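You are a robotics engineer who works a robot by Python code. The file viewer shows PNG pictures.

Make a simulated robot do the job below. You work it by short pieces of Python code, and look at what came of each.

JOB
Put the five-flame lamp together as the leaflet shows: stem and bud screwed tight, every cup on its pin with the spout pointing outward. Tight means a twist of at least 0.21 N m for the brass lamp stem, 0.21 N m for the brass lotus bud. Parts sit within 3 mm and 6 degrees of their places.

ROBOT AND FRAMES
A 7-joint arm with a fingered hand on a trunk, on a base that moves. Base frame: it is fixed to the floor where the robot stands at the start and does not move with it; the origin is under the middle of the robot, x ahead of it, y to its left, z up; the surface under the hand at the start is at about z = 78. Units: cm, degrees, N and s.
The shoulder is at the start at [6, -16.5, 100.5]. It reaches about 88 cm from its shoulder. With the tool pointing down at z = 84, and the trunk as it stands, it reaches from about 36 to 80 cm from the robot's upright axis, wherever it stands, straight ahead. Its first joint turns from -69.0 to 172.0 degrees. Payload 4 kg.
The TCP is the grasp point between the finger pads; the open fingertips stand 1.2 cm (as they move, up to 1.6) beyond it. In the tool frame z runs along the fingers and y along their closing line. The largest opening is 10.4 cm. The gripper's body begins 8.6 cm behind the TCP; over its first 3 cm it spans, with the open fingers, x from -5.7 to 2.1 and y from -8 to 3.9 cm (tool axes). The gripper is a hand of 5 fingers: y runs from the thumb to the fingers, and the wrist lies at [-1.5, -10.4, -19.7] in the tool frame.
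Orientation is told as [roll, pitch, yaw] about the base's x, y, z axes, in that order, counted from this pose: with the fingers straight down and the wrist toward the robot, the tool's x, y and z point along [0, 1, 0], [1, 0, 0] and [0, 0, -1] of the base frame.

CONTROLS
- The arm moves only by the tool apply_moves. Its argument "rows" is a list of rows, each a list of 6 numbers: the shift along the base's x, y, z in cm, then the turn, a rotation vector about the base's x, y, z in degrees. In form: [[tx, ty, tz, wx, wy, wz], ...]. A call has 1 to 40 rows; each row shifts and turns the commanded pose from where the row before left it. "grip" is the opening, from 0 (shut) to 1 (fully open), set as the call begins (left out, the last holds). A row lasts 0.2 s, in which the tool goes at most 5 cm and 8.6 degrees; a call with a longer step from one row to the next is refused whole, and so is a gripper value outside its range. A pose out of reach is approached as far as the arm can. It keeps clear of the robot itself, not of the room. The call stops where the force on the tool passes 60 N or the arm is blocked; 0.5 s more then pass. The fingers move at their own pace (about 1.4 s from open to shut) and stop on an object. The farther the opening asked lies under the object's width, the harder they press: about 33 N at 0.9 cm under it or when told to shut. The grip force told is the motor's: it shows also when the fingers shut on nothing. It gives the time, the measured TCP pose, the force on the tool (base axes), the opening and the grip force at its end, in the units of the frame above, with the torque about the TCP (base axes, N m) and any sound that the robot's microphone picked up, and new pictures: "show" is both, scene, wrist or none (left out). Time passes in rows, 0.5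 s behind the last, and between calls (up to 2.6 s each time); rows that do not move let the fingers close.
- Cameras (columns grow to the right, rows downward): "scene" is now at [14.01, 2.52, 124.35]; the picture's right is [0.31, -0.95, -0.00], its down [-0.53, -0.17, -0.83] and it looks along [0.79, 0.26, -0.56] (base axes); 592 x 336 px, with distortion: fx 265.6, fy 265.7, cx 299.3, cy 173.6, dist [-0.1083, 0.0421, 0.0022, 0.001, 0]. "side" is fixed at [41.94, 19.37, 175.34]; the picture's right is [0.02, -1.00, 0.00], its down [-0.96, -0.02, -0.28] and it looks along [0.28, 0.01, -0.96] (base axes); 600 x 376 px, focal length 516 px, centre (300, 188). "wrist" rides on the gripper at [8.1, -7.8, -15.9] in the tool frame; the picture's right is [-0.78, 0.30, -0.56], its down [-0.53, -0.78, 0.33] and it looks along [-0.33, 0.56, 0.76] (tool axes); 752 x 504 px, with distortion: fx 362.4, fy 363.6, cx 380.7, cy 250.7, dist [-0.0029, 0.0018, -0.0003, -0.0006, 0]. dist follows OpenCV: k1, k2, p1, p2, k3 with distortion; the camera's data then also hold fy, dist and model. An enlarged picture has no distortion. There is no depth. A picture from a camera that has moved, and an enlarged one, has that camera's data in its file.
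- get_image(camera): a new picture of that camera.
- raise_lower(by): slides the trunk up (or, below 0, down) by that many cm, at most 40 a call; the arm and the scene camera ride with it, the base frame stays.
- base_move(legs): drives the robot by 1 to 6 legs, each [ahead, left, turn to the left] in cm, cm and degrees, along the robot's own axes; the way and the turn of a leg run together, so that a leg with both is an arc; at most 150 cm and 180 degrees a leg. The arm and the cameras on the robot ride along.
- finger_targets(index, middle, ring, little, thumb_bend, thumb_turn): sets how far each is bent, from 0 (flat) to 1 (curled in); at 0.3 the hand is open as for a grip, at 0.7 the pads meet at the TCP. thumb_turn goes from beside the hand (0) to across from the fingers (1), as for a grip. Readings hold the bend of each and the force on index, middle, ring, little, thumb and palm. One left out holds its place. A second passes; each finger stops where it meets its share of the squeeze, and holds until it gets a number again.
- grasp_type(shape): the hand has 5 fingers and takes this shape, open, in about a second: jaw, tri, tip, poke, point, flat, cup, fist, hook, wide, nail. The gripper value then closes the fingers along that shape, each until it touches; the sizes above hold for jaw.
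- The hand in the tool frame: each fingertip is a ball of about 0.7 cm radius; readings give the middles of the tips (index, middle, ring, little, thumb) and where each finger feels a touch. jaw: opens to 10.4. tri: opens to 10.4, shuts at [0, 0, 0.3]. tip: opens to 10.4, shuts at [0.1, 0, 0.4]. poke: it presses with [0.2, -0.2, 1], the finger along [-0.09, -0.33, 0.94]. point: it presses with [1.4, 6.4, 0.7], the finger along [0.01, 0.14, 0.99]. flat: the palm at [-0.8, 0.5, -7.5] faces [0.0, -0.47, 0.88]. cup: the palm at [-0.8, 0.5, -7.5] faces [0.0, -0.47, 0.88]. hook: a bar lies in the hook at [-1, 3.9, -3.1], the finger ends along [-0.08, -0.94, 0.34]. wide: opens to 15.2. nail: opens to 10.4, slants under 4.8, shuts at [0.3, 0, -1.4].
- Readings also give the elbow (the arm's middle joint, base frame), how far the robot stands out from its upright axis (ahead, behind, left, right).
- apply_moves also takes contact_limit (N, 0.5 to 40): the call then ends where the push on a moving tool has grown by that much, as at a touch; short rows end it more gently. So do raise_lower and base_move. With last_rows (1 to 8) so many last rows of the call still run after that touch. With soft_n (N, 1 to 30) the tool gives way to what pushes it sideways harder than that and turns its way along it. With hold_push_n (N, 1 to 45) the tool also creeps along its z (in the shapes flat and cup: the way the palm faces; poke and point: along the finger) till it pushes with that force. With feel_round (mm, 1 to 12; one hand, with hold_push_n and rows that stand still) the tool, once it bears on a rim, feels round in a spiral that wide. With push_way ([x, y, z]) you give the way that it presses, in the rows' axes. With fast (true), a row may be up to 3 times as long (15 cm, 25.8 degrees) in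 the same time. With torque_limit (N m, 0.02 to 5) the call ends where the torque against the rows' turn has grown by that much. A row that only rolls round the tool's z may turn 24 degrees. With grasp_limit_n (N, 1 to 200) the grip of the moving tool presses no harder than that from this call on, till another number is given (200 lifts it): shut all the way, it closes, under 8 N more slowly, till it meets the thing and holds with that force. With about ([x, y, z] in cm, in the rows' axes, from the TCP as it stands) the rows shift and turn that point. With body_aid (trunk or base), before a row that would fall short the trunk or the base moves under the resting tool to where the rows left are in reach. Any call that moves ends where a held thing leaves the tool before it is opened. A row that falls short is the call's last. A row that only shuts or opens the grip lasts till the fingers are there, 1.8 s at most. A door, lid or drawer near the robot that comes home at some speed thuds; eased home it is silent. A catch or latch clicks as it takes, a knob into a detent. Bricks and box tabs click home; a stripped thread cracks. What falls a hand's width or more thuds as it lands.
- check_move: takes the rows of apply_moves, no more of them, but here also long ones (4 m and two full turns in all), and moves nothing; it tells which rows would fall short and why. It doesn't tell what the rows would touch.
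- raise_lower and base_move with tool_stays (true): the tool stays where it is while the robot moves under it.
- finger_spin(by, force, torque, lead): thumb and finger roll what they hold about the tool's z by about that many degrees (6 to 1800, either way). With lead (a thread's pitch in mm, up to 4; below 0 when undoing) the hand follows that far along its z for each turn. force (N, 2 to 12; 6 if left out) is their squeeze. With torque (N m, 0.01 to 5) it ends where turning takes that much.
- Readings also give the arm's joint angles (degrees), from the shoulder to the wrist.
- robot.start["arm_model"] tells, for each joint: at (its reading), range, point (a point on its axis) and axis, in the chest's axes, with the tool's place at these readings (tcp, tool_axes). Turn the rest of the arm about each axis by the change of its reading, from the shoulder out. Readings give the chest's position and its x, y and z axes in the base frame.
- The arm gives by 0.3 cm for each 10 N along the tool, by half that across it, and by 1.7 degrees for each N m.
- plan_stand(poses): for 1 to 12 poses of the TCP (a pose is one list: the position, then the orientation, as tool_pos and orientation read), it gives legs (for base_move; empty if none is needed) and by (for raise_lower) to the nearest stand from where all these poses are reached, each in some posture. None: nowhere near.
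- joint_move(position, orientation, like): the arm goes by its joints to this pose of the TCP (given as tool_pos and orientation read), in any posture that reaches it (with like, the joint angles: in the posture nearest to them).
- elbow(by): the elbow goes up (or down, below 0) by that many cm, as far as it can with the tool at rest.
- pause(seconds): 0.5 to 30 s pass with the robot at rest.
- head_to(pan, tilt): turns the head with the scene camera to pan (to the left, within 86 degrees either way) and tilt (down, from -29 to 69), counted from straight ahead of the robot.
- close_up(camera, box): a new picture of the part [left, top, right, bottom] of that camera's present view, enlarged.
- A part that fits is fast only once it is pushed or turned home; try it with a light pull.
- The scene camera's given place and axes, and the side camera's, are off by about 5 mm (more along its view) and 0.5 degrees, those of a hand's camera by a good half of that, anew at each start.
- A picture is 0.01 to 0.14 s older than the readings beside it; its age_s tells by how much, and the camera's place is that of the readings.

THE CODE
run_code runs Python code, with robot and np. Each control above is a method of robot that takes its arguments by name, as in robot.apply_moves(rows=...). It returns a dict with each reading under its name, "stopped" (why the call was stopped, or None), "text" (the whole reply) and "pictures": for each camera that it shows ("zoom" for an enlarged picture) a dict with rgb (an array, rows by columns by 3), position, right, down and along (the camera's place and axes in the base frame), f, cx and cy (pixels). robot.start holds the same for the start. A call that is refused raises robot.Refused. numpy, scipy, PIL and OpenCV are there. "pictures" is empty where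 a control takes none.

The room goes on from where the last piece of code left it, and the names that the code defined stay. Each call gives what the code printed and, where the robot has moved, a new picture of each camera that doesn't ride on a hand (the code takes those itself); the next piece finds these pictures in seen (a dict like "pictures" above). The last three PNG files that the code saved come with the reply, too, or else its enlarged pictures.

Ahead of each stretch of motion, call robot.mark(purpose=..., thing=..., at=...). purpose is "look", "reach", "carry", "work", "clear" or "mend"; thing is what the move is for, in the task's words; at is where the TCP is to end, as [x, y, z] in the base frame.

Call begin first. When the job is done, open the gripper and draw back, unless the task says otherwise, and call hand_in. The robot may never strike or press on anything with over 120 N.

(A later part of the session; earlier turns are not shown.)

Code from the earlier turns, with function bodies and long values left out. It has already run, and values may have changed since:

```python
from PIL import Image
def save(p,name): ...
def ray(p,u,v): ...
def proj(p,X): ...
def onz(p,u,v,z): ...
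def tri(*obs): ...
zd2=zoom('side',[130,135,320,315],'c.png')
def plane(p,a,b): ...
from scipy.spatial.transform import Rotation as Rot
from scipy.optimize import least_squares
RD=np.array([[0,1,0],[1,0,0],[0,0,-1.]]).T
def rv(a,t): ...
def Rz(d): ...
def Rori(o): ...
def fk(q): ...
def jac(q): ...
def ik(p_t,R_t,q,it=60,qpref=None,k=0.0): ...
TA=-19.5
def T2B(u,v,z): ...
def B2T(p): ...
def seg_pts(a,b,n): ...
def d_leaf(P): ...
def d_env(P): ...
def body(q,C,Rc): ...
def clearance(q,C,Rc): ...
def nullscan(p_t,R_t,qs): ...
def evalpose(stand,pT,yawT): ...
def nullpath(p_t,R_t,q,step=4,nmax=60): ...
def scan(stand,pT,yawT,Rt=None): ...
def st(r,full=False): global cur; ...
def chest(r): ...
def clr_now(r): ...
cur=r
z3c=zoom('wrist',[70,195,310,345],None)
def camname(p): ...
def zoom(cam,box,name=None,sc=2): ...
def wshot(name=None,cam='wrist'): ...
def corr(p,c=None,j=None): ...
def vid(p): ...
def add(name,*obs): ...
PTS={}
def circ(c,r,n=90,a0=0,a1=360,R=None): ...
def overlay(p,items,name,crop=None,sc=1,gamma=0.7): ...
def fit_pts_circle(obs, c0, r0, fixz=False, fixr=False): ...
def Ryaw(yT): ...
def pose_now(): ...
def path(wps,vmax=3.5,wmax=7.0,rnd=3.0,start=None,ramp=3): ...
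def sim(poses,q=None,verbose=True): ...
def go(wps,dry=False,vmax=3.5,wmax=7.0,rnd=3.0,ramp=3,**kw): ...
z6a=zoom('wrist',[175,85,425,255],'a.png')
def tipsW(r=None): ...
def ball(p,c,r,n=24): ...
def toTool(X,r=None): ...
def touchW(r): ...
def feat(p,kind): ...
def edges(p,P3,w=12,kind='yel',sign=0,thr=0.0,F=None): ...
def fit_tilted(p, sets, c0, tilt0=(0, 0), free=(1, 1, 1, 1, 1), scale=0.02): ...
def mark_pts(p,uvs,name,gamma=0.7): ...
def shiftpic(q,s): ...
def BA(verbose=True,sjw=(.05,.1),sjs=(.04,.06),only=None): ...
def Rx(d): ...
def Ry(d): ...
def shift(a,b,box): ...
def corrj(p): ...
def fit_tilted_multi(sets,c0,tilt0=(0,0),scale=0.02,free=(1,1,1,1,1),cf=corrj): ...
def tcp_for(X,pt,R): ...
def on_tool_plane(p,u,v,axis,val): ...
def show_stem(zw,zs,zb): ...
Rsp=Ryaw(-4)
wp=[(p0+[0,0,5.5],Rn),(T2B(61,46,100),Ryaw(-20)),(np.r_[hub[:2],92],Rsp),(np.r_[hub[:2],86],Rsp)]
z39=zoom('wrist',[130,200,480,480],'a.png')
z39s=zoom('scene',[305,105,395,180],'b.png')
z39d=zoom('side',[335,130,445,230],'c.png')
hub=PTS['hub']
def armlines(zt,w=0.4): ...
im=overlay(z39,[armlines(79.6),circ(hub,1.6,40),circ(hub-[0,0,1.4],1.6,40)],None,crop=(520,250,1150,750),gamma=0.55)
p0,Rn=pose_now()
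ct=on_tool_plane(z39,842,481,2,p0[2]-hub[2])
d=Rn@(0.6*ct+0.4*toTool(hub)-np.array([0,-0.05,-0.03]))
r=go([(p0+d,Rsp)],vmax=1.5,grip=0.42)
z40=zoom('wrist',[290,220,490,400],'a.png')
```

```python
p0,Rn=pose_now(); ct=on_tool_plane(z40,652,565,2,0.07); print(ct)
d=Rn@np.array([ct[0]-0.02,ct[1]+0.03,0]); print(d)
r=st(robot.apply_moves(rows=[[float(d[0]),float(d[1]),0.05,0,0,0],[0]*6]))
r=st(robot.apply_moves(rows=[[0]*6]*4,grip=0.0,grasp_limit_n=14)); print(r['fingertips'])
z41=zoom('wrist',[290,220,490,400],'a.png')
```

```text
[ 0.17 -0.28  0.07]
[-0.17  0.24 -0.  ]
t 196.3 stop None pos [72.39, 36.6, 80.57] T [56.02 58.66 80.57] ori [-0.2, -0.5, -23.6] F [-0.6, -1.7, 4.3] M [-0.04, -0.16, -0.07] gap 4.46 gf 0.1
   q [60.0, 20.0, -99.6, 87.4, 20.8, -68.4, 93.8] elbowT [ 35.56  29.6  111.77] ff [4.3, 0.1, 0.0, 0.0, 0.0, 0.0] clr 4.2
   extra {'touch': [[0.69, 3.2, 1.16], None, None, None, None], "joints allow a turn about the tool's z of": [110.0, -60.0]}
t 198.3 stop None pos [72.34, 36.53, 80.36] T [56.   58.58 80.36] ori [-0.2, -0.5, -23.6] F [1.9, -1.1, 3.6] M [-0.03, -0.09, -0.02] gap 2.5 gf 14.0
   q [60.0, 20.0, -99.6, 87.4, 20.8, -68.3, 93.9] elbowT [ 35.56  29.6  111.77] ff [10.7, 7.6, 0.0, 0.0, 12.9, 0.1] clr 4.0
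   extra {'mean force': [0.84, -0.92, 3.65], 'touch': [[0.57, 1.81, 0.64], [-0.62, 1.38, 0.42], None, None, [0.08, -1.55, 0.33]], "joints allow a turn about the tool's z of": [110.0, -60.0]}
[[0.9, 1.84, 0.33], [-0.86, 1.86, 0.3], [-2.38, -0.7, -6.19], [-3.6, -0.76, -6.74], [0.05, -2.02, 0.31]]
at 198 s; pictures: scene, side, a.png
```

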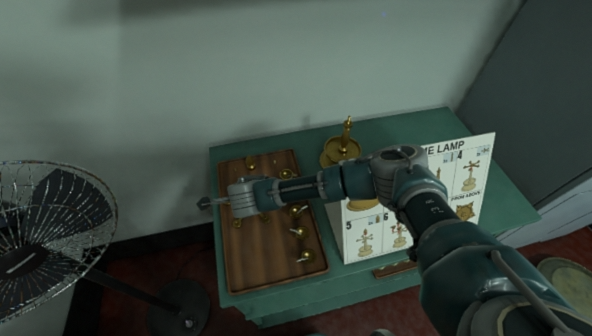

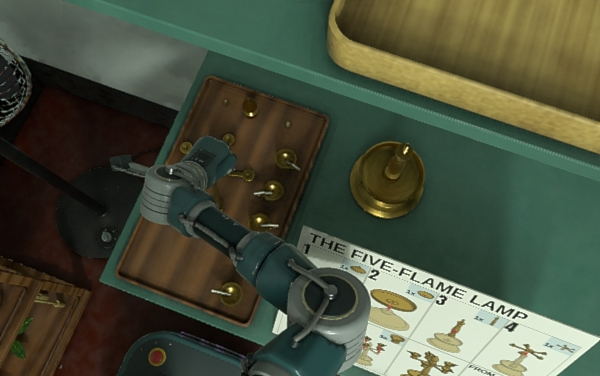

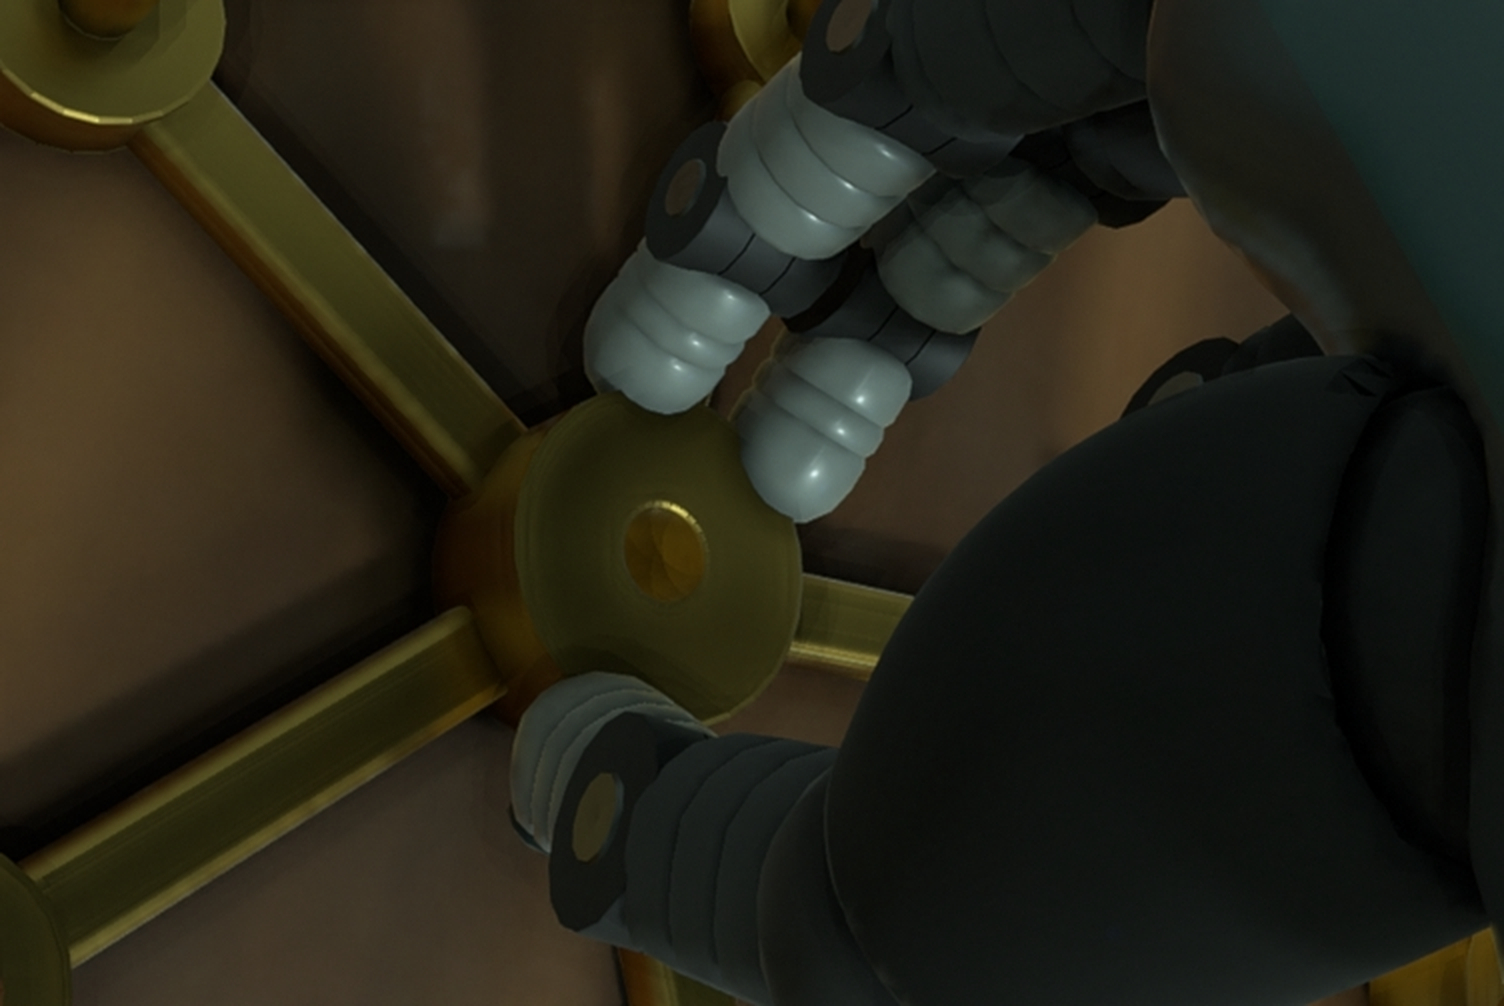

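```python
robot.mark(purpose='carry',thing='five-arm spider onto the stem',at=[71.2,2.6,97.7])
r=st(robot.apply_moves(rows=[[0,0,d,0,0,0] for d in (0.3,0.5,0.6,0.5,0.3)])); print(r['fingertips'])
z42=zoom('wrist',[170,170,500,490],'a.png')
```

```text
t 199.7 stop None pos [72.31, 36.71, 82.52] T [55.91 58.74 82.52] ori [-0.2, -0.2, -23.6] F [-0.2, 0.3, -3.2] M [-0.02, -0.02, 0.02] gap 2.48 gf 14.0
   q [61.4, 21.1, -98.4, 90.7, 22.6, -70.8, 92.6] elbowT [ 35.82  29.22 112.77] ff [6.5, 7.3, 0.0, 0.1, 12.7, 0.0] clr 4.5
   extra {'touch': [[0.74, 1.54, 0.35], [-0.67, 1.36, 0.43], None, None, [0.15, -1.43, 0.28]], "joints allow a turn about the tool's z of": [120.0, -60.0]}
[[1.02, 1.95, 0.48], [-0.86, 1.86, 0.3], [-2.42, -0.56, -6.56], [-3.69, -0.5, -7.12], [-0.05, -2.03, 0.28]]
at 200 s; pictures: scene, side, a.png
```

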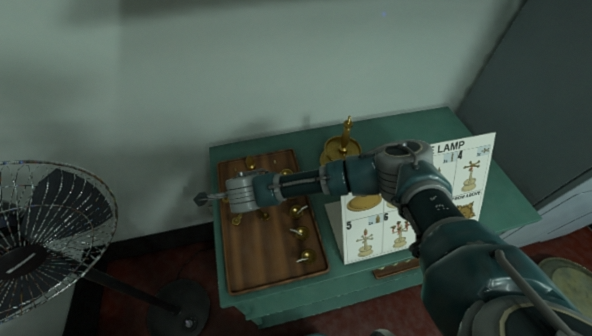

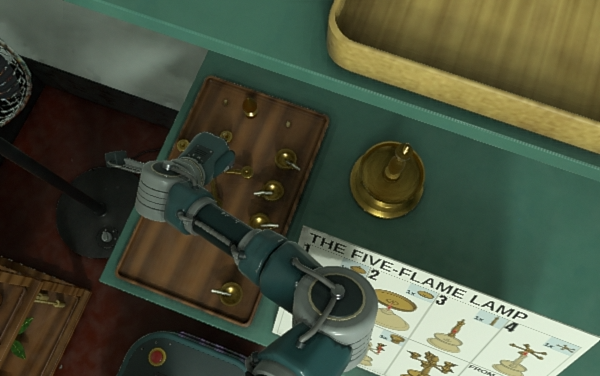

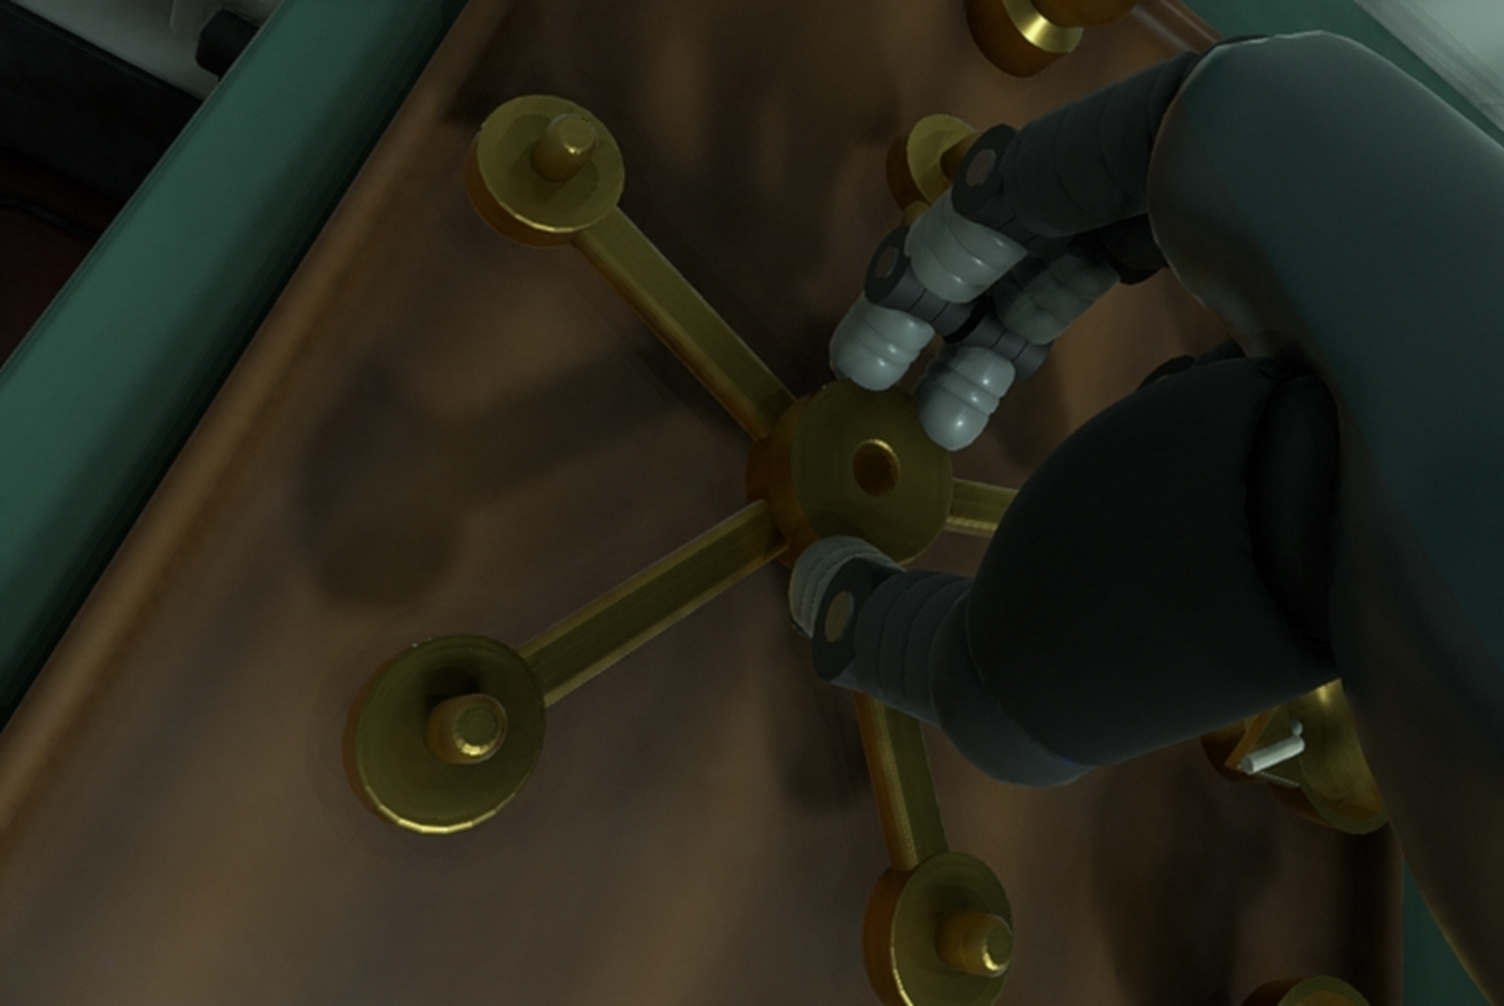

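```python
def fit_pose(model,obs,x0,cf=corr,prior=None):
    # model: name->point; obs: (pic,name,u,v); x=(centre, rotvec deg)
    def res(x):
        R=Rot.from_rotvec(np.radians([x[3],x[4],0])).as_matrix()@Rz(x[5])
        return np.concatenate([(proj(cf(p),x[:3]+R@model[n])-[u,v]) for p,n,u,v in obs]+([prior(x)] if prior else []))
    s=least_squares(res,x0); return s.x,np.round(s.fun,1)
SP={'hub':np.zeros(3)}
for i,n in enumerate(('pd','pc','pa','pb','pe')):
    SP[n]=Rz(72*i)@np.array([7.2,0,0.2]); SP['pad'+n[1]]=Rz(72*i)@np.array([7.2,0,-0.9])
x,f=fit_pose(SP,[(z42,'hub',876,466),(z42,'pc',575,135),(z42,'pa',478,724),(z42,'pb',995,945),(z42,'padc',550,163),(z42,'pada',450,730)],np.r_[cur['tool_pos'],0,0,-23.5]); print(x,f,toTool(x[:3]))
# cups: centre (table frame) and spout direction
CUP={}
for i,(n,uv) in enumerate(dict(c1=(625,664),c2=(686,514),c3=(744,371),c4=(801,232),c5=(854,101)).items()):
    c=onz(corr(zd2),*uv,81.73); w=PTS['w%d'%(i+1)]; CUP[n]=(c,np.degrees(np.arctan2(*(B2T(w)-B2T(c))[1::-1]))); print(n,B2T(c),CUP[n][1])
C,Rc=chest(cur); qn=np.array(cur['joint angles'])
def reach_from(q,pT,yaw,via=6):
    p,R,_,_=fk(q); pa=C+Rc@p; Ra=Rc@R; Rb=Rz(yaw)@RD; ya=np.degrees(np.arctan2(Ra[1,1],Ra[0,1])); ok=True
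    for s in np.linspace(0,1,via+1)[1:]:
        q,ok=ik(Rc.T@(pa+s*(np.array(pT)-pa)-C),Rc.T@Rz(ya+s*(yaw-ya))@RD,q,it=25)
    return q,ok
ys=list(range(-110,111,20)); print(' '*8,' '.join('%5d'%y for y in ys))
for n,(c,a) in CUP.items():
    row=[]
    for y in ys:
        q,ok=reach_from(qn,B2T(c),y); row.append('%5.1f'%clearance(q,C,Rc) if ok else '    -')
    print('%8s'%n,' '.join(row))
LT_=B2T(PTS['Ltip']); qL,_=reach_from(qn,[LT_[0],LT_[1],103],0)
for ang in range(-162,199,36):
    row=[]; pT=np.r_[LT_[:2],99.7]+Rz(ang)@np.array([7.2,0,0])
    for y in ys:
        q,ok=reach_from(qL,pT,y); row.append('%5.1f'%clearance(q,C,Rc) if ok and q[3]>20 else '    -')
    print('pin%5d'%ang,' '.join(row))
```

```text
[ 72.29  36.85  82.26   0.38   1.09 -22.66] [-1.4  1.7 -0.6 -1.2 -1.2  0.9  0.6  0.1  0.3  0.   2.1 -1.4] [ 0.12 -0.08  0.26]
c1 [35.58 46.02 81.73] 101.02824390871729
c2 [42.41 46.01 81.73] 60.77562565141137
c3 [49.17 46.   81.73] -76.33648850662001
c4 [55.99 45.96 81.73] 120.92558224059638
c5 [62.65 45.96 81.73] -109.66781106412337
          -110   -90   -70   -50   -30   -10    10    30    50    70    90   110
      c1     -     -   3.3   2.8   2.4   2.1   2.0   2.1   2.4   1.8   0.9  -0.7
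      c2     -   4.1   3.6   3.2   2.7   2.2   1.9   0.7  -0.6  -2.4  -4.1  -3.8
      c3   2.1   3.4   4.2   5.0   5.1   3.6   1.3  -1.2  -3.9  -4.4  -3.3  -2.3
      c4   2.0   1.9   1.8   1.7   1.4   0.3  -1.8  -4.1  -3.6  -0.9   0.9   3.2
      c5   6.1   2.7   1.2   0.0  -1.1  -2.6  -3.8  -2.0  -0.7  -0.7   3.6   2.6
pin -162   5.5   5.4   5.5   5.7   5.5   5.7   6.0   6.8   7.8   8.3   8.4   8.3
pin -126   8.1   8.0   8.1   8.1   7.7   7.7   8.1   8.9   9.2   9.5  10.4     -
pin  -90   6.0   8.2  11.3  11.9  11.3  11.1  11.5  11.2  11.0  11.5     -     -
pin  -54     -   4.0   7.1  10.9  10.5  10.0   9.5   9.0   8.6     -     -     -
pin  -18     -   1.3   4.5   8.2   7.9   7.4   6.9   6.4   6.0     -     -     -
pin   18     -   1.3   4.5   8.2   7.9   7.4   6.9   6.4   6.0     -     -     -
pin   54   1.8   4.0   7.1  10.9  10.5  10.0   9.5   9.0   8.6   8.3     -     -
pin   90   6.0   8.2  11.3  11.9  11.1  10.9  11.5  11.2  11.0  11.5  12.3     -
pin  126   8.1   8.0   8.1   8.1   7.7   7.7   8.1   8.9   9.2   9.5  10.4  10.9
pin  162   5.5   5.4   5.5   5.7   5.5   5.7   6.0   6.8   7.8   8.3   8.4   8.3
pin  198   5.5   5.4   5.5   5.7   5.5   5.7   6.0   6.8   7.8   8.3   8.4   8.3
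at 200 s; pictures: none, as the robot has not moved
```

```python
def body(q,C,Rc):
    p,R,P,A=fk(q)
    pts=[seg_pts(P[1],P[3],6),seg_pts(P[3],P[5],16),seg_pts(P[5]-A[5]*2.0,P[5]+A[5]*2.0,3),seg_pts(P[5],p+R@np.array([-1.5,-2.5,-9]),5),seg_pts(p+R@np.array([-2,-1,-9]),p+R@np.array([-2,0.5,-5]),2),(p+R@np.array([8.1,-7.8,-15.9]))[None]]
    fr=np.array([5.2,4.8,4,3.8,3.8,3.8,3.5,3,2.8,2.8,2.8,3.2,3.6,3.6,3.8,3.8])
    rad=np.concatenate([np.full(6,5.2),fr,np.full(3,3.9),np.full(5,3.8),np.full(2,4.0),[2.7]])
    return C+np.vstack(pts)@Rc.T,rad
LT=np.array([47.2,0,104.7]); LB=np.array([32.2,0,78.6])
def d_leaf(P):
    e=(LT-LB); L=np.linalg.norm(e); e=e/L
    s=np.clip((P-LB)@e,0,L); v=np.clip(P[:,1],-5,37.0)
    C_=LB+s[:,None]*e; C_[:,1]=v
    return np.linalg.norm(P-C_,axis=1)
def d_env(P):
    dw=84.3-P[:,0]
    ds=np.hypot(np.maximum(49.3-P[:,0],0),np.maximum(141.5-P[:,2],0))
    return np.minimum(np.minimum(dw,ds),d_leaf(P))
C0,Rc=chest(cur)
def restand(q,dC):
    global C
    p,R,_,_=fk(q); pa=C0+Rc@p
    for s in np.linspace(0,1,6)[1:]:
        C=C0+s*np.array(dC); q,ok=ik(Rc.T@(pa-C),R,q)
    return q
for dC in ([0,0,0],[0,0,8],[0,8,0],[0,8,6]):
    C=C0.copy(); qL,_=reach_from(qn,[LT_[0],LT_[1],103],0); qL=restand(qL,dC)
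    print('shift',dC); print(' '*8,' '.join('%5d'%y for y in ys))
    for n in ('c1','c3','c4','c5'):
        row=[]
        for y in ys:
            q,ok=reach_from(qL,B2T(CUP[n][0]),y); row.append('%5.1f'%clearance(q,C,Rc) if ok else '    -')
        print('%8s'%n,' '.join(row))
    for ang in (-126,-54,18,90,162):
        row=[]; pT=np.r_[LT_[:2],99.7]+Rz(ang)@np.array([7.2,0,0])
        for y in ys:
            q,ok=reach_from(qL,pT,y); row.append('%5.1f'%clearance(q,C,Rc) if ok and q[3]>20 else '    -')
        print('pin%5d'%ang,' '.join(row))
C=C0.copy()
```

```text
shift [0, 0, 0]
          -110   -90   -70   -50   -30   -10    10    30    50    70    90   110
      c1     -     -   4.3   3.7   3.2   3.0   3.1   3.4   3.3   2.5   1.4  -1.2
      c3   3.5   4.5   5.7   6.7   6.5   4.8   2.6  -0.2  -3.7  -3.8  -3.1  -2.2
      c4   2.9   2.9   3.2   3.8   3.5   1.8  -0.4  -2.7  -3.0  -2.3  -0.7   0.3
      c5   7.5   4.4   2.8   2.1   1.3  -0.5  -2.6  -1.4  -0.1   0.1   0.7   1.6
pin -126   8.7   8.8   9.1   8.9   8.4   8.3   8.8   8.9   8.8   9.1  10.1     -
pin  -54     -   3.1   6.2  10.0  10.4   9.7   9.0   8.4   8.0     -     -     -
pin   18     -   0.4   3.6   7.3   7.8   7.1   6.4   5.8   5.4     -     -     -
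pin   90   5.1   7.3  10.4  12.6  11.9  11.6  12.1  11.0  10.7  11.3  12.1     -
pin  162   6.1   6.2   6.5   6.4   6.3   6.2   6.6   7.4   8.2   8.4   8.9   9.9
shift [0, 0, 8]
          -110   -90   -70   -50   -30   -10    10    30    50    70    90   110
      c1     -   5.0   4.3   3.7   3.2   3.0   3.2   3.4   3.3   2.5   1.4  -1.0
      c3   6.6   7.3   7.4   6.9   6.5   4.8   2.6  -0.2  -3.7  -3.6  -2.8  -1.8
      c4   7.5   6.5   6.0   5.8   4.7   2.5   0.1  -2.6  -2.6  -1.6   0.3   1.9
      c5     -  10.9   6.8   5.0   3.2   1.0  -1.5  -0.6   0.5   1.4     -     -
pin -126   8.7   8.8   9.1   8.9   8.4   8.3   8.8   8.9   8.8   9.1  10.1     -
pin  -54     -   3.0   6.2  10.0  10.4   9.7   9.0   8.4     -     -     -     -
pin   18     -     -   3.6   7.3   7.8   7.1   6.4   5.8   5.4     -     -     -
pin   90   5.1   7.3  10.4  12.6  11.8  11.5  12.1  11.0  10.7  11.3  12.1     -
pin  162   6.1   6.2   6.5   6.4   6.3   6.2   6.6   7.4   8.2   8.4   8.9   9.9
shift [0, 8, 0]
          -110   -90   -70   -50   -30   -10    10    30    50    70    90   110
      c1     -   5.0   4.3   3.7   3.2   3.0   3.2   3.4   3.3   2.5   1.4  -0.9
      c3   5.3   6.4   7.4   6.9   6.5   4.9   2.6  -0.5  -3.7  -3.4  -2.8  -2.5
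      c4   4.5   4.8   5.1   5.6   4.8   2.8   0.4  -2.5  -2.9  -2.5  -1.0   0.3
      c5   7.7   5.6   4.4   3.9   2.8   0.9  -1.8  -1.8  -0.9   0.0   0.8     -
pin -126   8.7   8.8   9.1   8.9   8.4   8.3   8.8   8.9   8.8   9.1     -     -
pin  -54     -   3.0   6.2  10.0  10.4   9.7   9.0   8.4     -     -     -     -
pin   18     -   0.4   3.6   7.3   7.8   7.1   6.4   5.8     -     -     -     -
pin   90   5.1   7.3  10.4  12.6  12.0  11.7  12.1  11.0  10.7  11.3  12.1     -
pin  162   6.1   6.2   6.5   6.4   6.3   6.2   6.6   7.4   8.2   8.4   8.9   9.9
shift [0, 8, 6]
          -110   -90   -70   -50   -30   -10    10    30    50    70    90   110
      c1   5.7   5.0   4.3   3.7   3.2   3.0   3.2   3.4   3.3   2.5   1.4  -0.7
      c3   7.2   8.2   7.4   6.9   6.5   4.9   2.6  -0.5  -3.6  -3.4  -2.9  -1.8
      c4   7.2   6.9   6.9   6.7   5.5   3.3   0.6  -2.4  -3.0  -2.0  -0.2   1.4
      c5     -   8.8   6.9   5.7   4.0   1.7  -0.9  -1.0  -0.2   0.9     -     -
pin -126   8.7   8.8   9.1   8.9   8.4   8.3   8.8   8.9   8.8     -     -     -
pin  -54     -   3.0   6.2  10.0  10.4   9.7   9.0     -     -     -     -     -
pin   18     -     -   3.6   7.3   7.8   7.1   6.4   5.8     -     -     -     -
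pin   90   5.1   7.3  10.4  12.6  11.9  11.7  12.1  11.0  10.7  11.3     -     -
pin  162   6.1   6.2   6.5   6.4   6.3   6.2   6.6   7.4   8.2   8.4   8.9   9.9
at 200 s; pictures: none, as the robot has not moved
```

```python
Ltip=PTS['Ltip'].copy(); p0,Rn=pose_now()
Rsp_t=Rn.T@Rot.from_rotvec(np.radians([x[3],x[4],0])).as_matrix()@Rz(x[5])   # spider in tool
hub_t=np.array([0.1,-0.05,0.15])
Rp=Rz(30+TA)@Rsp_t.T
tg=np.r_[Ltip[:2],101.0]-Rp@hub_t
wp=[(T2B(57.5,57.5,92),Ryaw(4)),(T2B(65,42,102.8),Ryaw(20)),(np.r_[tg[:2],102.8],Rp),(tg,Rp)]
go(wp,dry=True,vmax=2.8,rnd=2.0,ramp=4)
r=go(wp,vmax=2.8,rnd=2.0,ramp=4)
z43=zoom('wrist',[170,170,500,490],'a.png')
z43s=zoom('scene',[305,85,395,150],'b.png')
z43d=zoom('side',[345,95,470,210],'c.png')
```

```text
20 rows; every row is in reach
sim ok True clr [ 5.6  5.8  6.4  7.6  8.9  9.5  9.8 10.1 10.7 11.  11.9 13.  13.5 13.7 13.3 13.2 12.9 12.8 12.4 11.9] q [ 80.  59. -88.  77.  96. -45. -15.] elbow [ 26.79  11.52 125.13]
t 204.8 stop None pos [71.23, 2.63, 101.16] T [ 66.27  26.26 101.16] ori [-0.3, -1.2, 9.5] F [0.1, -0.1, -2.9] M [0.0, 0.02, 0.03] gap 2.15 gf 14.7
   q [80.0, 59.3, -87.7, 78.6, 93.9, -45.2, -13.1] elbowT [ 26.62  11.45 124.91] ff [8.4, 8.3, 0.0, 0.0, 12.5, 0.0] clr 11.8
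   extra {'touch': [[0.62, 1.55, 0.43], [-0.69, 1.4, 0.4], None, None, [0.04, -1.44, 0.3]], "joints allow a turn about the tool's z of": [170.0, -70.0]}
at 205 s; pictures: scene, side, a.png, b.png, c.png
```

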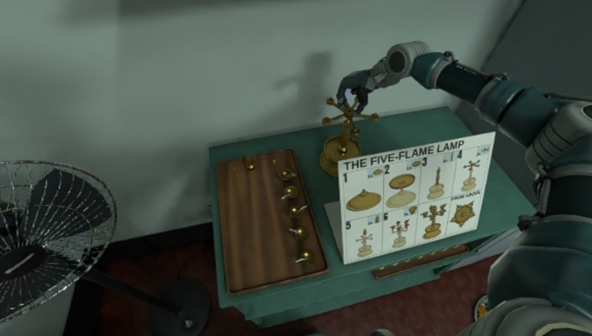

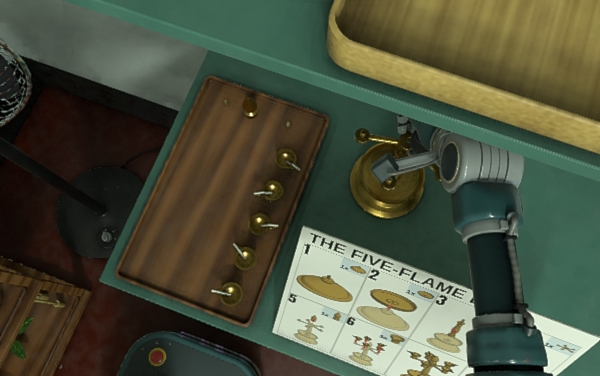

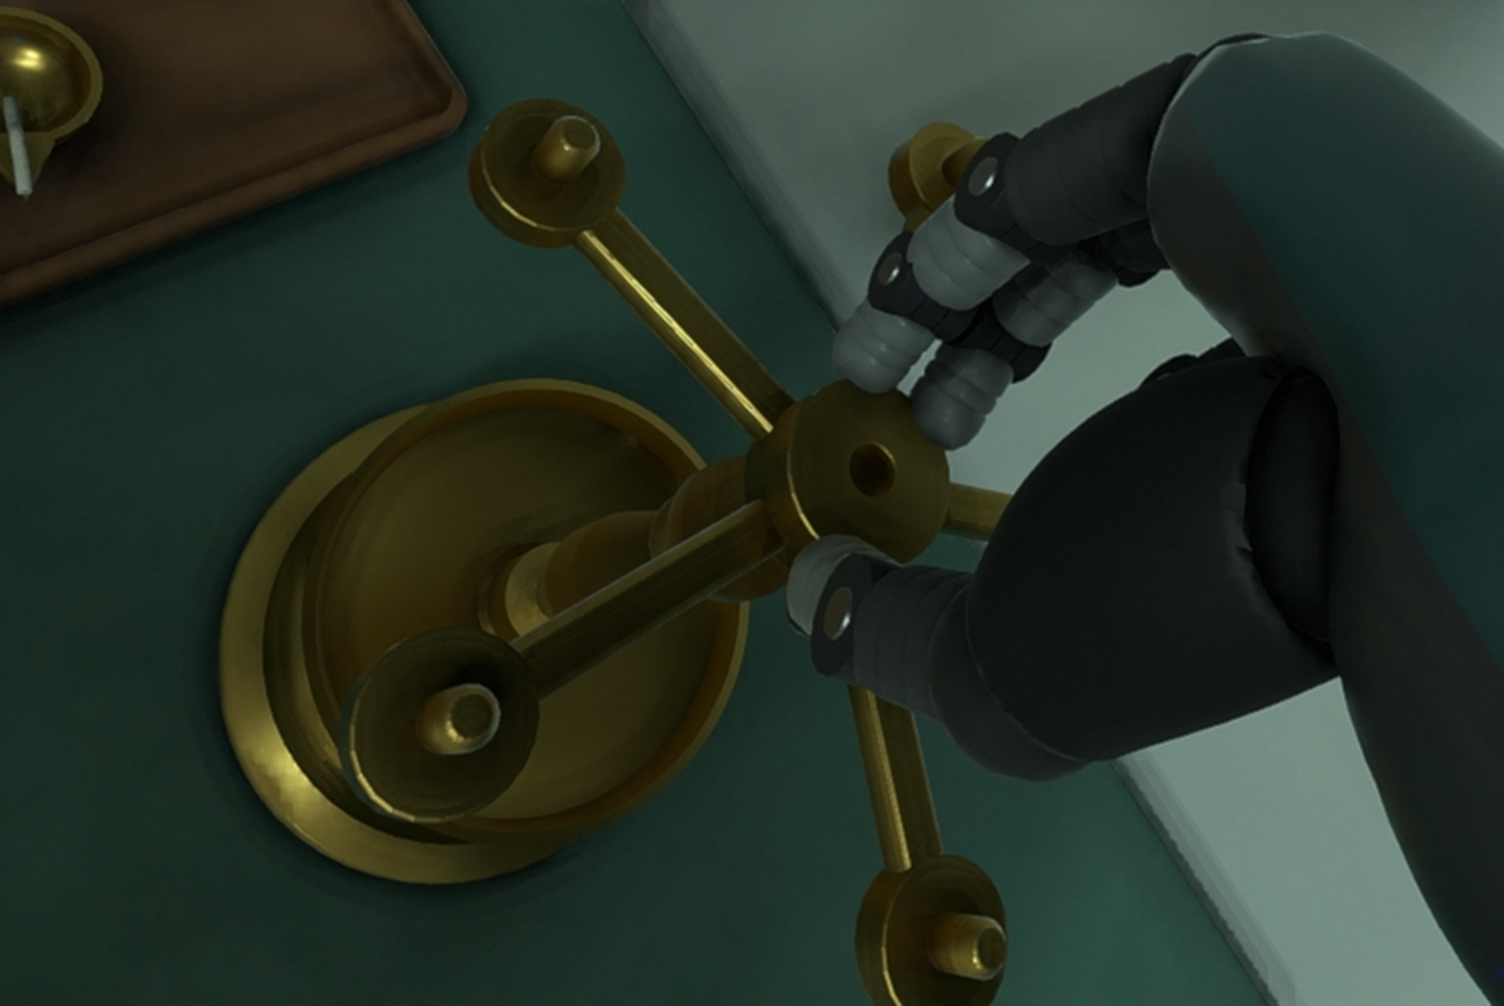

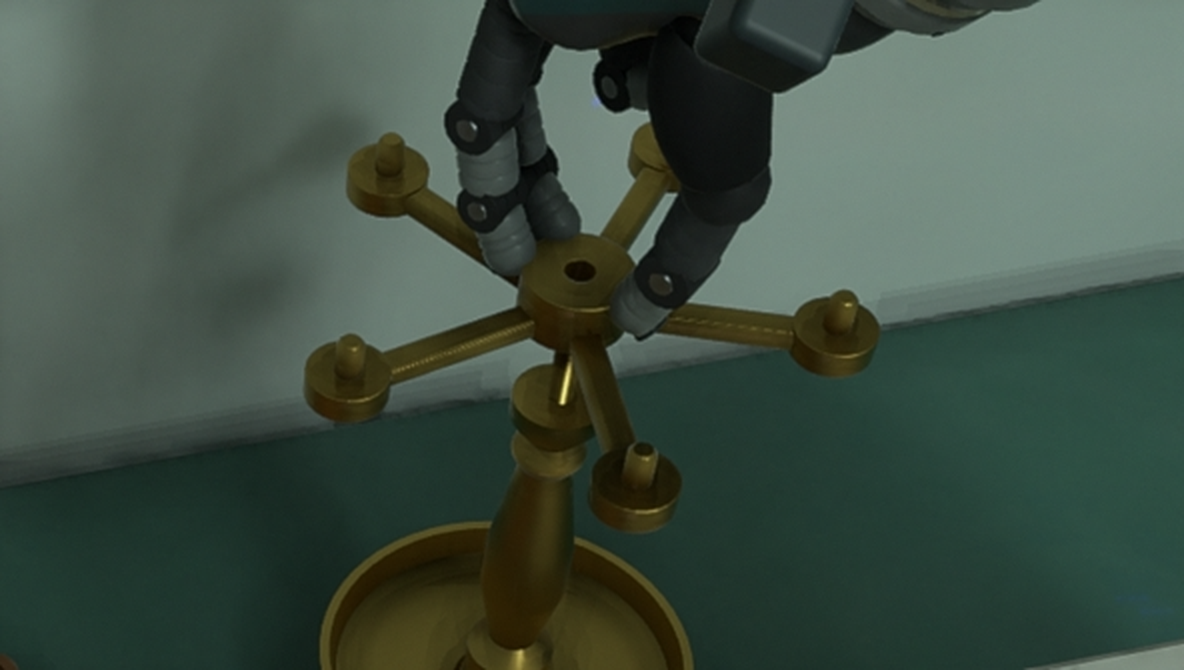

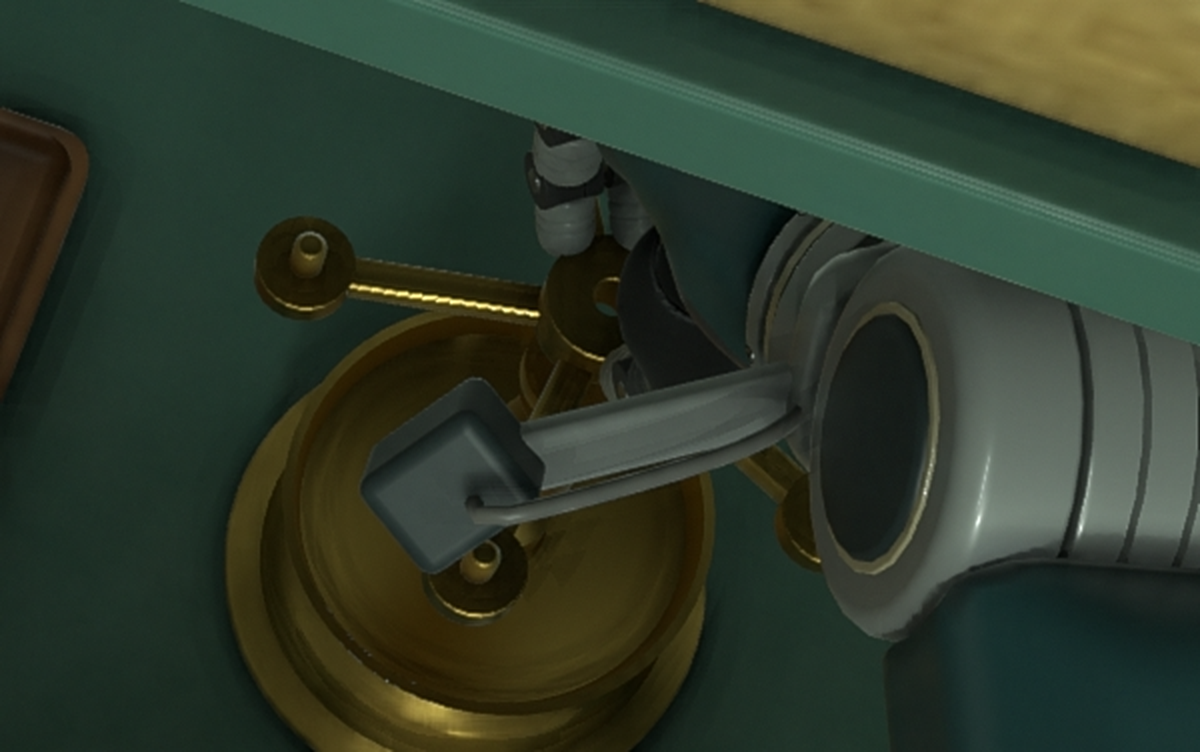

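```python
def joint_fit(objs,obs,sj={'wrist':(.1,.2),'scene':(.08,.1)},sig_pt=1.5):
    """objs: name->(x0[6] (pos, tiltx, tilty, yaw), prior sigma[6]); obs: ('pt',pic,obj,localpoint,u,v) or ('circ',pic,obj,localcentre,r,[uv..])"""
    names=list(objs); views=sorted({vid(o[1]) for o in obs if o[1]['_cam']!='side'})
    x0=np.r_[np.concatenate([objs[n][0] for n in names]),np.zeros(6*len(views))]
    sg=np.r_[np.concatenate([objs[n][1] for n in names]),np.concatenate([[sj[v[0]][0]]*3+[sj[v[0]][1]]*3 for v in views])]
    def res(x,split=False):
        P={n:(x[6*i:6*i+3],Rot.from_rotvec(np.radians([x[6*i+3],x[6*i+4],0])).as_matrix()@Rz(x[6*i+5])) for i,n in enumerate(names)}
        J=x[6*len(names):].reshape(-1,6); cache={}; out=[]
        for o in obs:
            p=o[1]
            if id(p) not in cache: cache[id(p)]=corr(p,None,J[views.index(vid(p))] if p['_cam']!='side' else None)
            q=cache[id(p)]; c,R=P[o[2]]; X=c+R@np.array(o[3],float)
            if o[0]=='pt': out.append((proj(q,X)-[o[4],o[5]])/sig_pt)
            else:
                uv=np.array(o[5],float); D=q['along']+((uv[:,0]-q['cx'])/q['f'])[:,None]*q['right']+((uv[:,1]-q['cy'])/q['f'])[:,None]*q['down']
                n=R[:,2]; Y=q['position']+D*(((X-q['position'])@n)/(D@n))[:,None]
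                e=Y-X; Z=X+e/np.linalg.norm(e,axis=1)[:,None]*o[4]; t=np.cross(n,e); t/=np.linalg.norm(t,axis=1)[:,None]
                a=np.atleast_2d(proj(q,Z)); b=np.atleast_2d(proj(q,Z+0.01*t))-a; b/=np.linalg.norm(b,axis=1)[:,None]
                out.append(((uv-a)[:,0]*b[:,1]-(uv-a)[:,1]*b[:,0])/(sig_pt*1.4))
        if split: return out
        return np.r_[np.concatenate(out),(x-x0)/sg]
    s=least_squares(res,x0,loss='soft_l1',f_scale=1.5,x_scale=0.1); x=s.x; cov=np.linalg.inv(s.jac.T@s.jac)
    print('res',[round(float(np.sqrt(np.mean(r_**2))),1) for r_ in res(x,True)])
    out={n:x[6*i:6*i+6] for i,n in enumerate(names)}
    for i,n in enumerate(names): print(n,out[n],'+-',np.sqrt(np.diag(cov))[6*i:6*i+6])
    out['_J']={v:j for v,j in zip(views,x[6*len(names):].reshape(-1,6))}
    return out
def Rof(x): return Rot.from_rotvec(np.radians([x[3],x[4],0])).as_matrix()@Rz(x[5])
# lamp frame: origin at the collar's top
RIMZ=-11.42
lampobs=[('pt',z39d,'lamp',[0,0,2.63],734,116),('pt',z39d,'lamp',[0,0,0],706,163),
 ('circ',z39d,'lamp',[0,0,RIMZ],6.05,[(600,85),(470,125),(400,198),(366,320),(863,320),(830,195),(800,497),(680,552)])]
obs=lampobs+[('pt',z43s,'lamp',[0,0,0],557,396),('circ',z43s,'lamp',[0,0,RIMZ],6.05,[(320,645),(360,570),(480,521),(610,560),(692,665)]),
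 ('circ',z43,'lamp',[0,0,RIMZ],6.05,[(535,378),(640,402),(708,463),(430,408),(345,485),(748,620),(700,745),(600,820)])]
for p,L in ((z43,dict(hub=(872,468),pc=(577,137),pa=(470,716),pb=(987,946),padc=(553,166),pada=(445,718))),(z43s,dict(hub=(580,270),pd=(391,139),pc=(350,342),pa=(644,451),pb=(845,297),padd=(388,170),padc=(347,372),pada=(636,481),padb=(837,327))),(z43d,dict(hub=(614,296),pc=(310,245),pa=(485,553),padc=(305,262)))):
    obs+=[('pt',p,'sp',SP[n],u,v) for n,(u,v) in L.items()]
LAMP0=(np.array([71.19,2.63,96.05,0,0,0]),np.array([.3,.3,.12,.05,.05,.01]))
F=joint_fit({'lamp':LAMP0,'sp':(np.r_[71.2,2.6,101,0,0,10.5],np.array([1,1,1,5,5,10.]))},obs)
spb=F['sp'][:3]+Rof(F['sp'])@np.array([0,0,-1.6]); print('hub bottom',spb,'stud tip',F['lamp'][:3]+[0,0,2.63])
```

```text
res [1.0, 2.4, 2.1, 0.7, 1.4, 0.7, 0.2, 0.5, 0.8, 0.2, 0.8, 1.1, 0.3, 0.4, 0.2, 0.7, 0.2, 0.2, 0.2, 0.3, 0.3, 0.2, 0.6, 0.5, 0.7]
lamp [71.18  2.68 96.05  0.   -0.03  0.  ] +- [0.04 0.03 0.09 0.05 0.05 0.01]
sp [ 71.17   2.81 100.9   -1.21  -0.6    9.29] +- [0.04 0.02 0.08 0.22 0.23 0.14]
hub bottom [71.19  2.78 99.3 ] stud tip [71.18  2.68 98.68]
at 205 s; pictures: none, as the robot has not moved
```

```python
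rows=[[0.01,-0.14,-0.2,1.2,0.6,0],[0,0,-0.15,0,0,0],[0,0,-0.15,0,0,0],[0,0,-0.2,0,0,0],[0,0,-0.2,0,0,0]]+[[0,0,-0.3,0,0,0]]*9
r=st(robot.apply_moves(rows=rows,contact_limit=4))
z44=zoom('wrist',[290,220,490,400],'a.png')
z44s=zoom('scene',[320,95,380,140],'b.png')
```

```text
t 206.5 stop stopped in row 6: the force on the tool changed by as much as was asked; the commanded pose now lies on the row's line, as far along as the tool got pos [71.26, 2.54, 100.52] T [ 66.32  26.18 100.52] ori [1.4, -0.7, 9.5] F [0.2, -0.4, -1.9] M [0.02, -0.01, 0.02] gap 2.15 gf 14.1
   q [79.0, 58.5, -86.9, 76.5, 96.3, -45.9, -15.2] elbowT [ 26.95  11.57 124.64] ff [8.4, 8.5, 0.0, 0.1, 12.8, 0.0] clr 11.8
   extra {'touch': [[0.64, 1.63, 0.35], [-0.57, 1.32, 0.4], None, None, [0.1, -1.36, 0.29]], "joints allow a turn about the tool's z of": [160.0, -60.0], 'stopped in row 6': "the force on the tool changed by as much as was asked; the commanded pose now lies on the row's line, as far along as the tool got"}
at 207 s; pictures: scene, side, a.png, b.png
```

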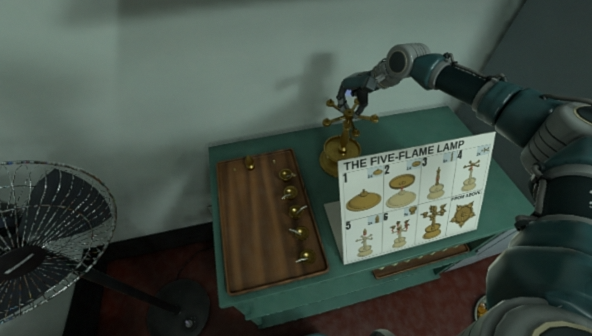

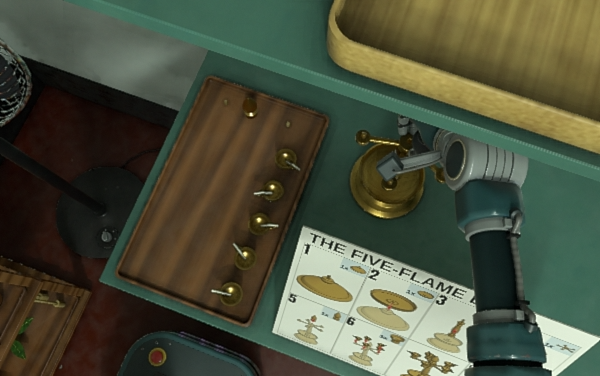

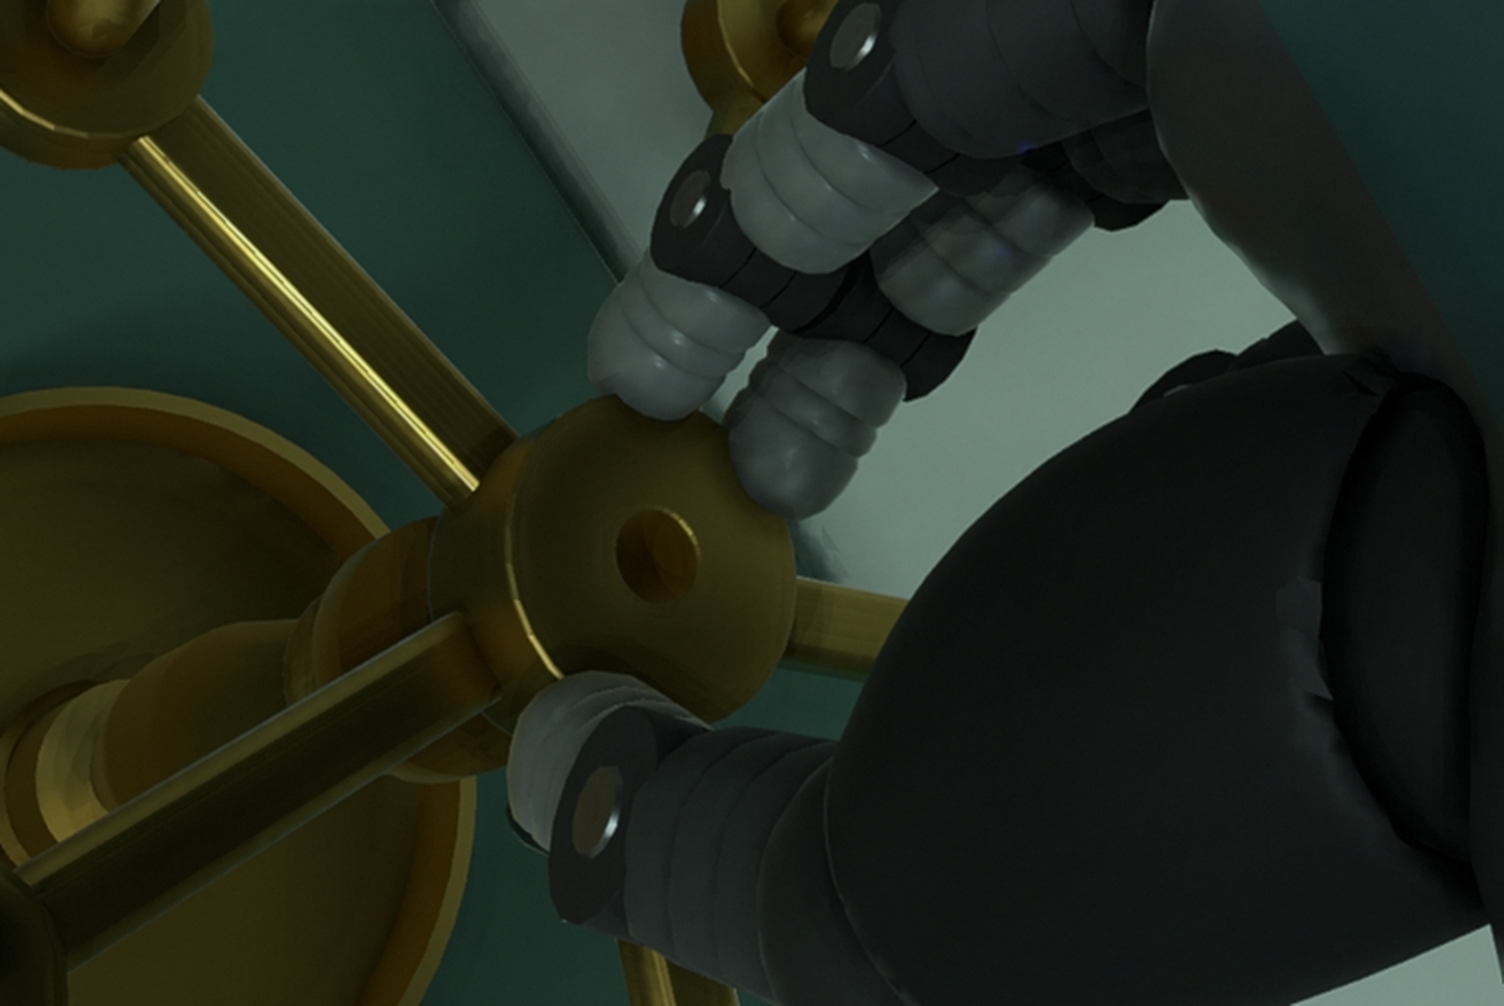

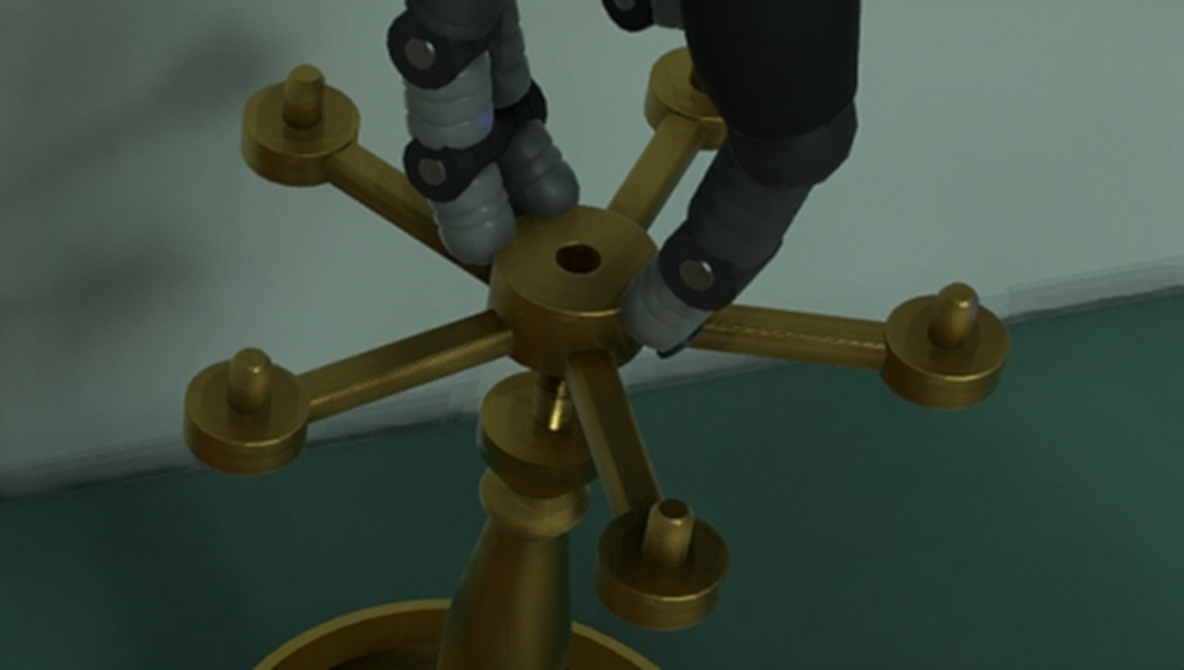

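```python
z44d=zoom('side',[345,115,450,205],'a.png'); z44w=zoom('wrist',[170,170,500,490],'b.png')
```

```text
at 207 s; pictures: a.png, b.png
```

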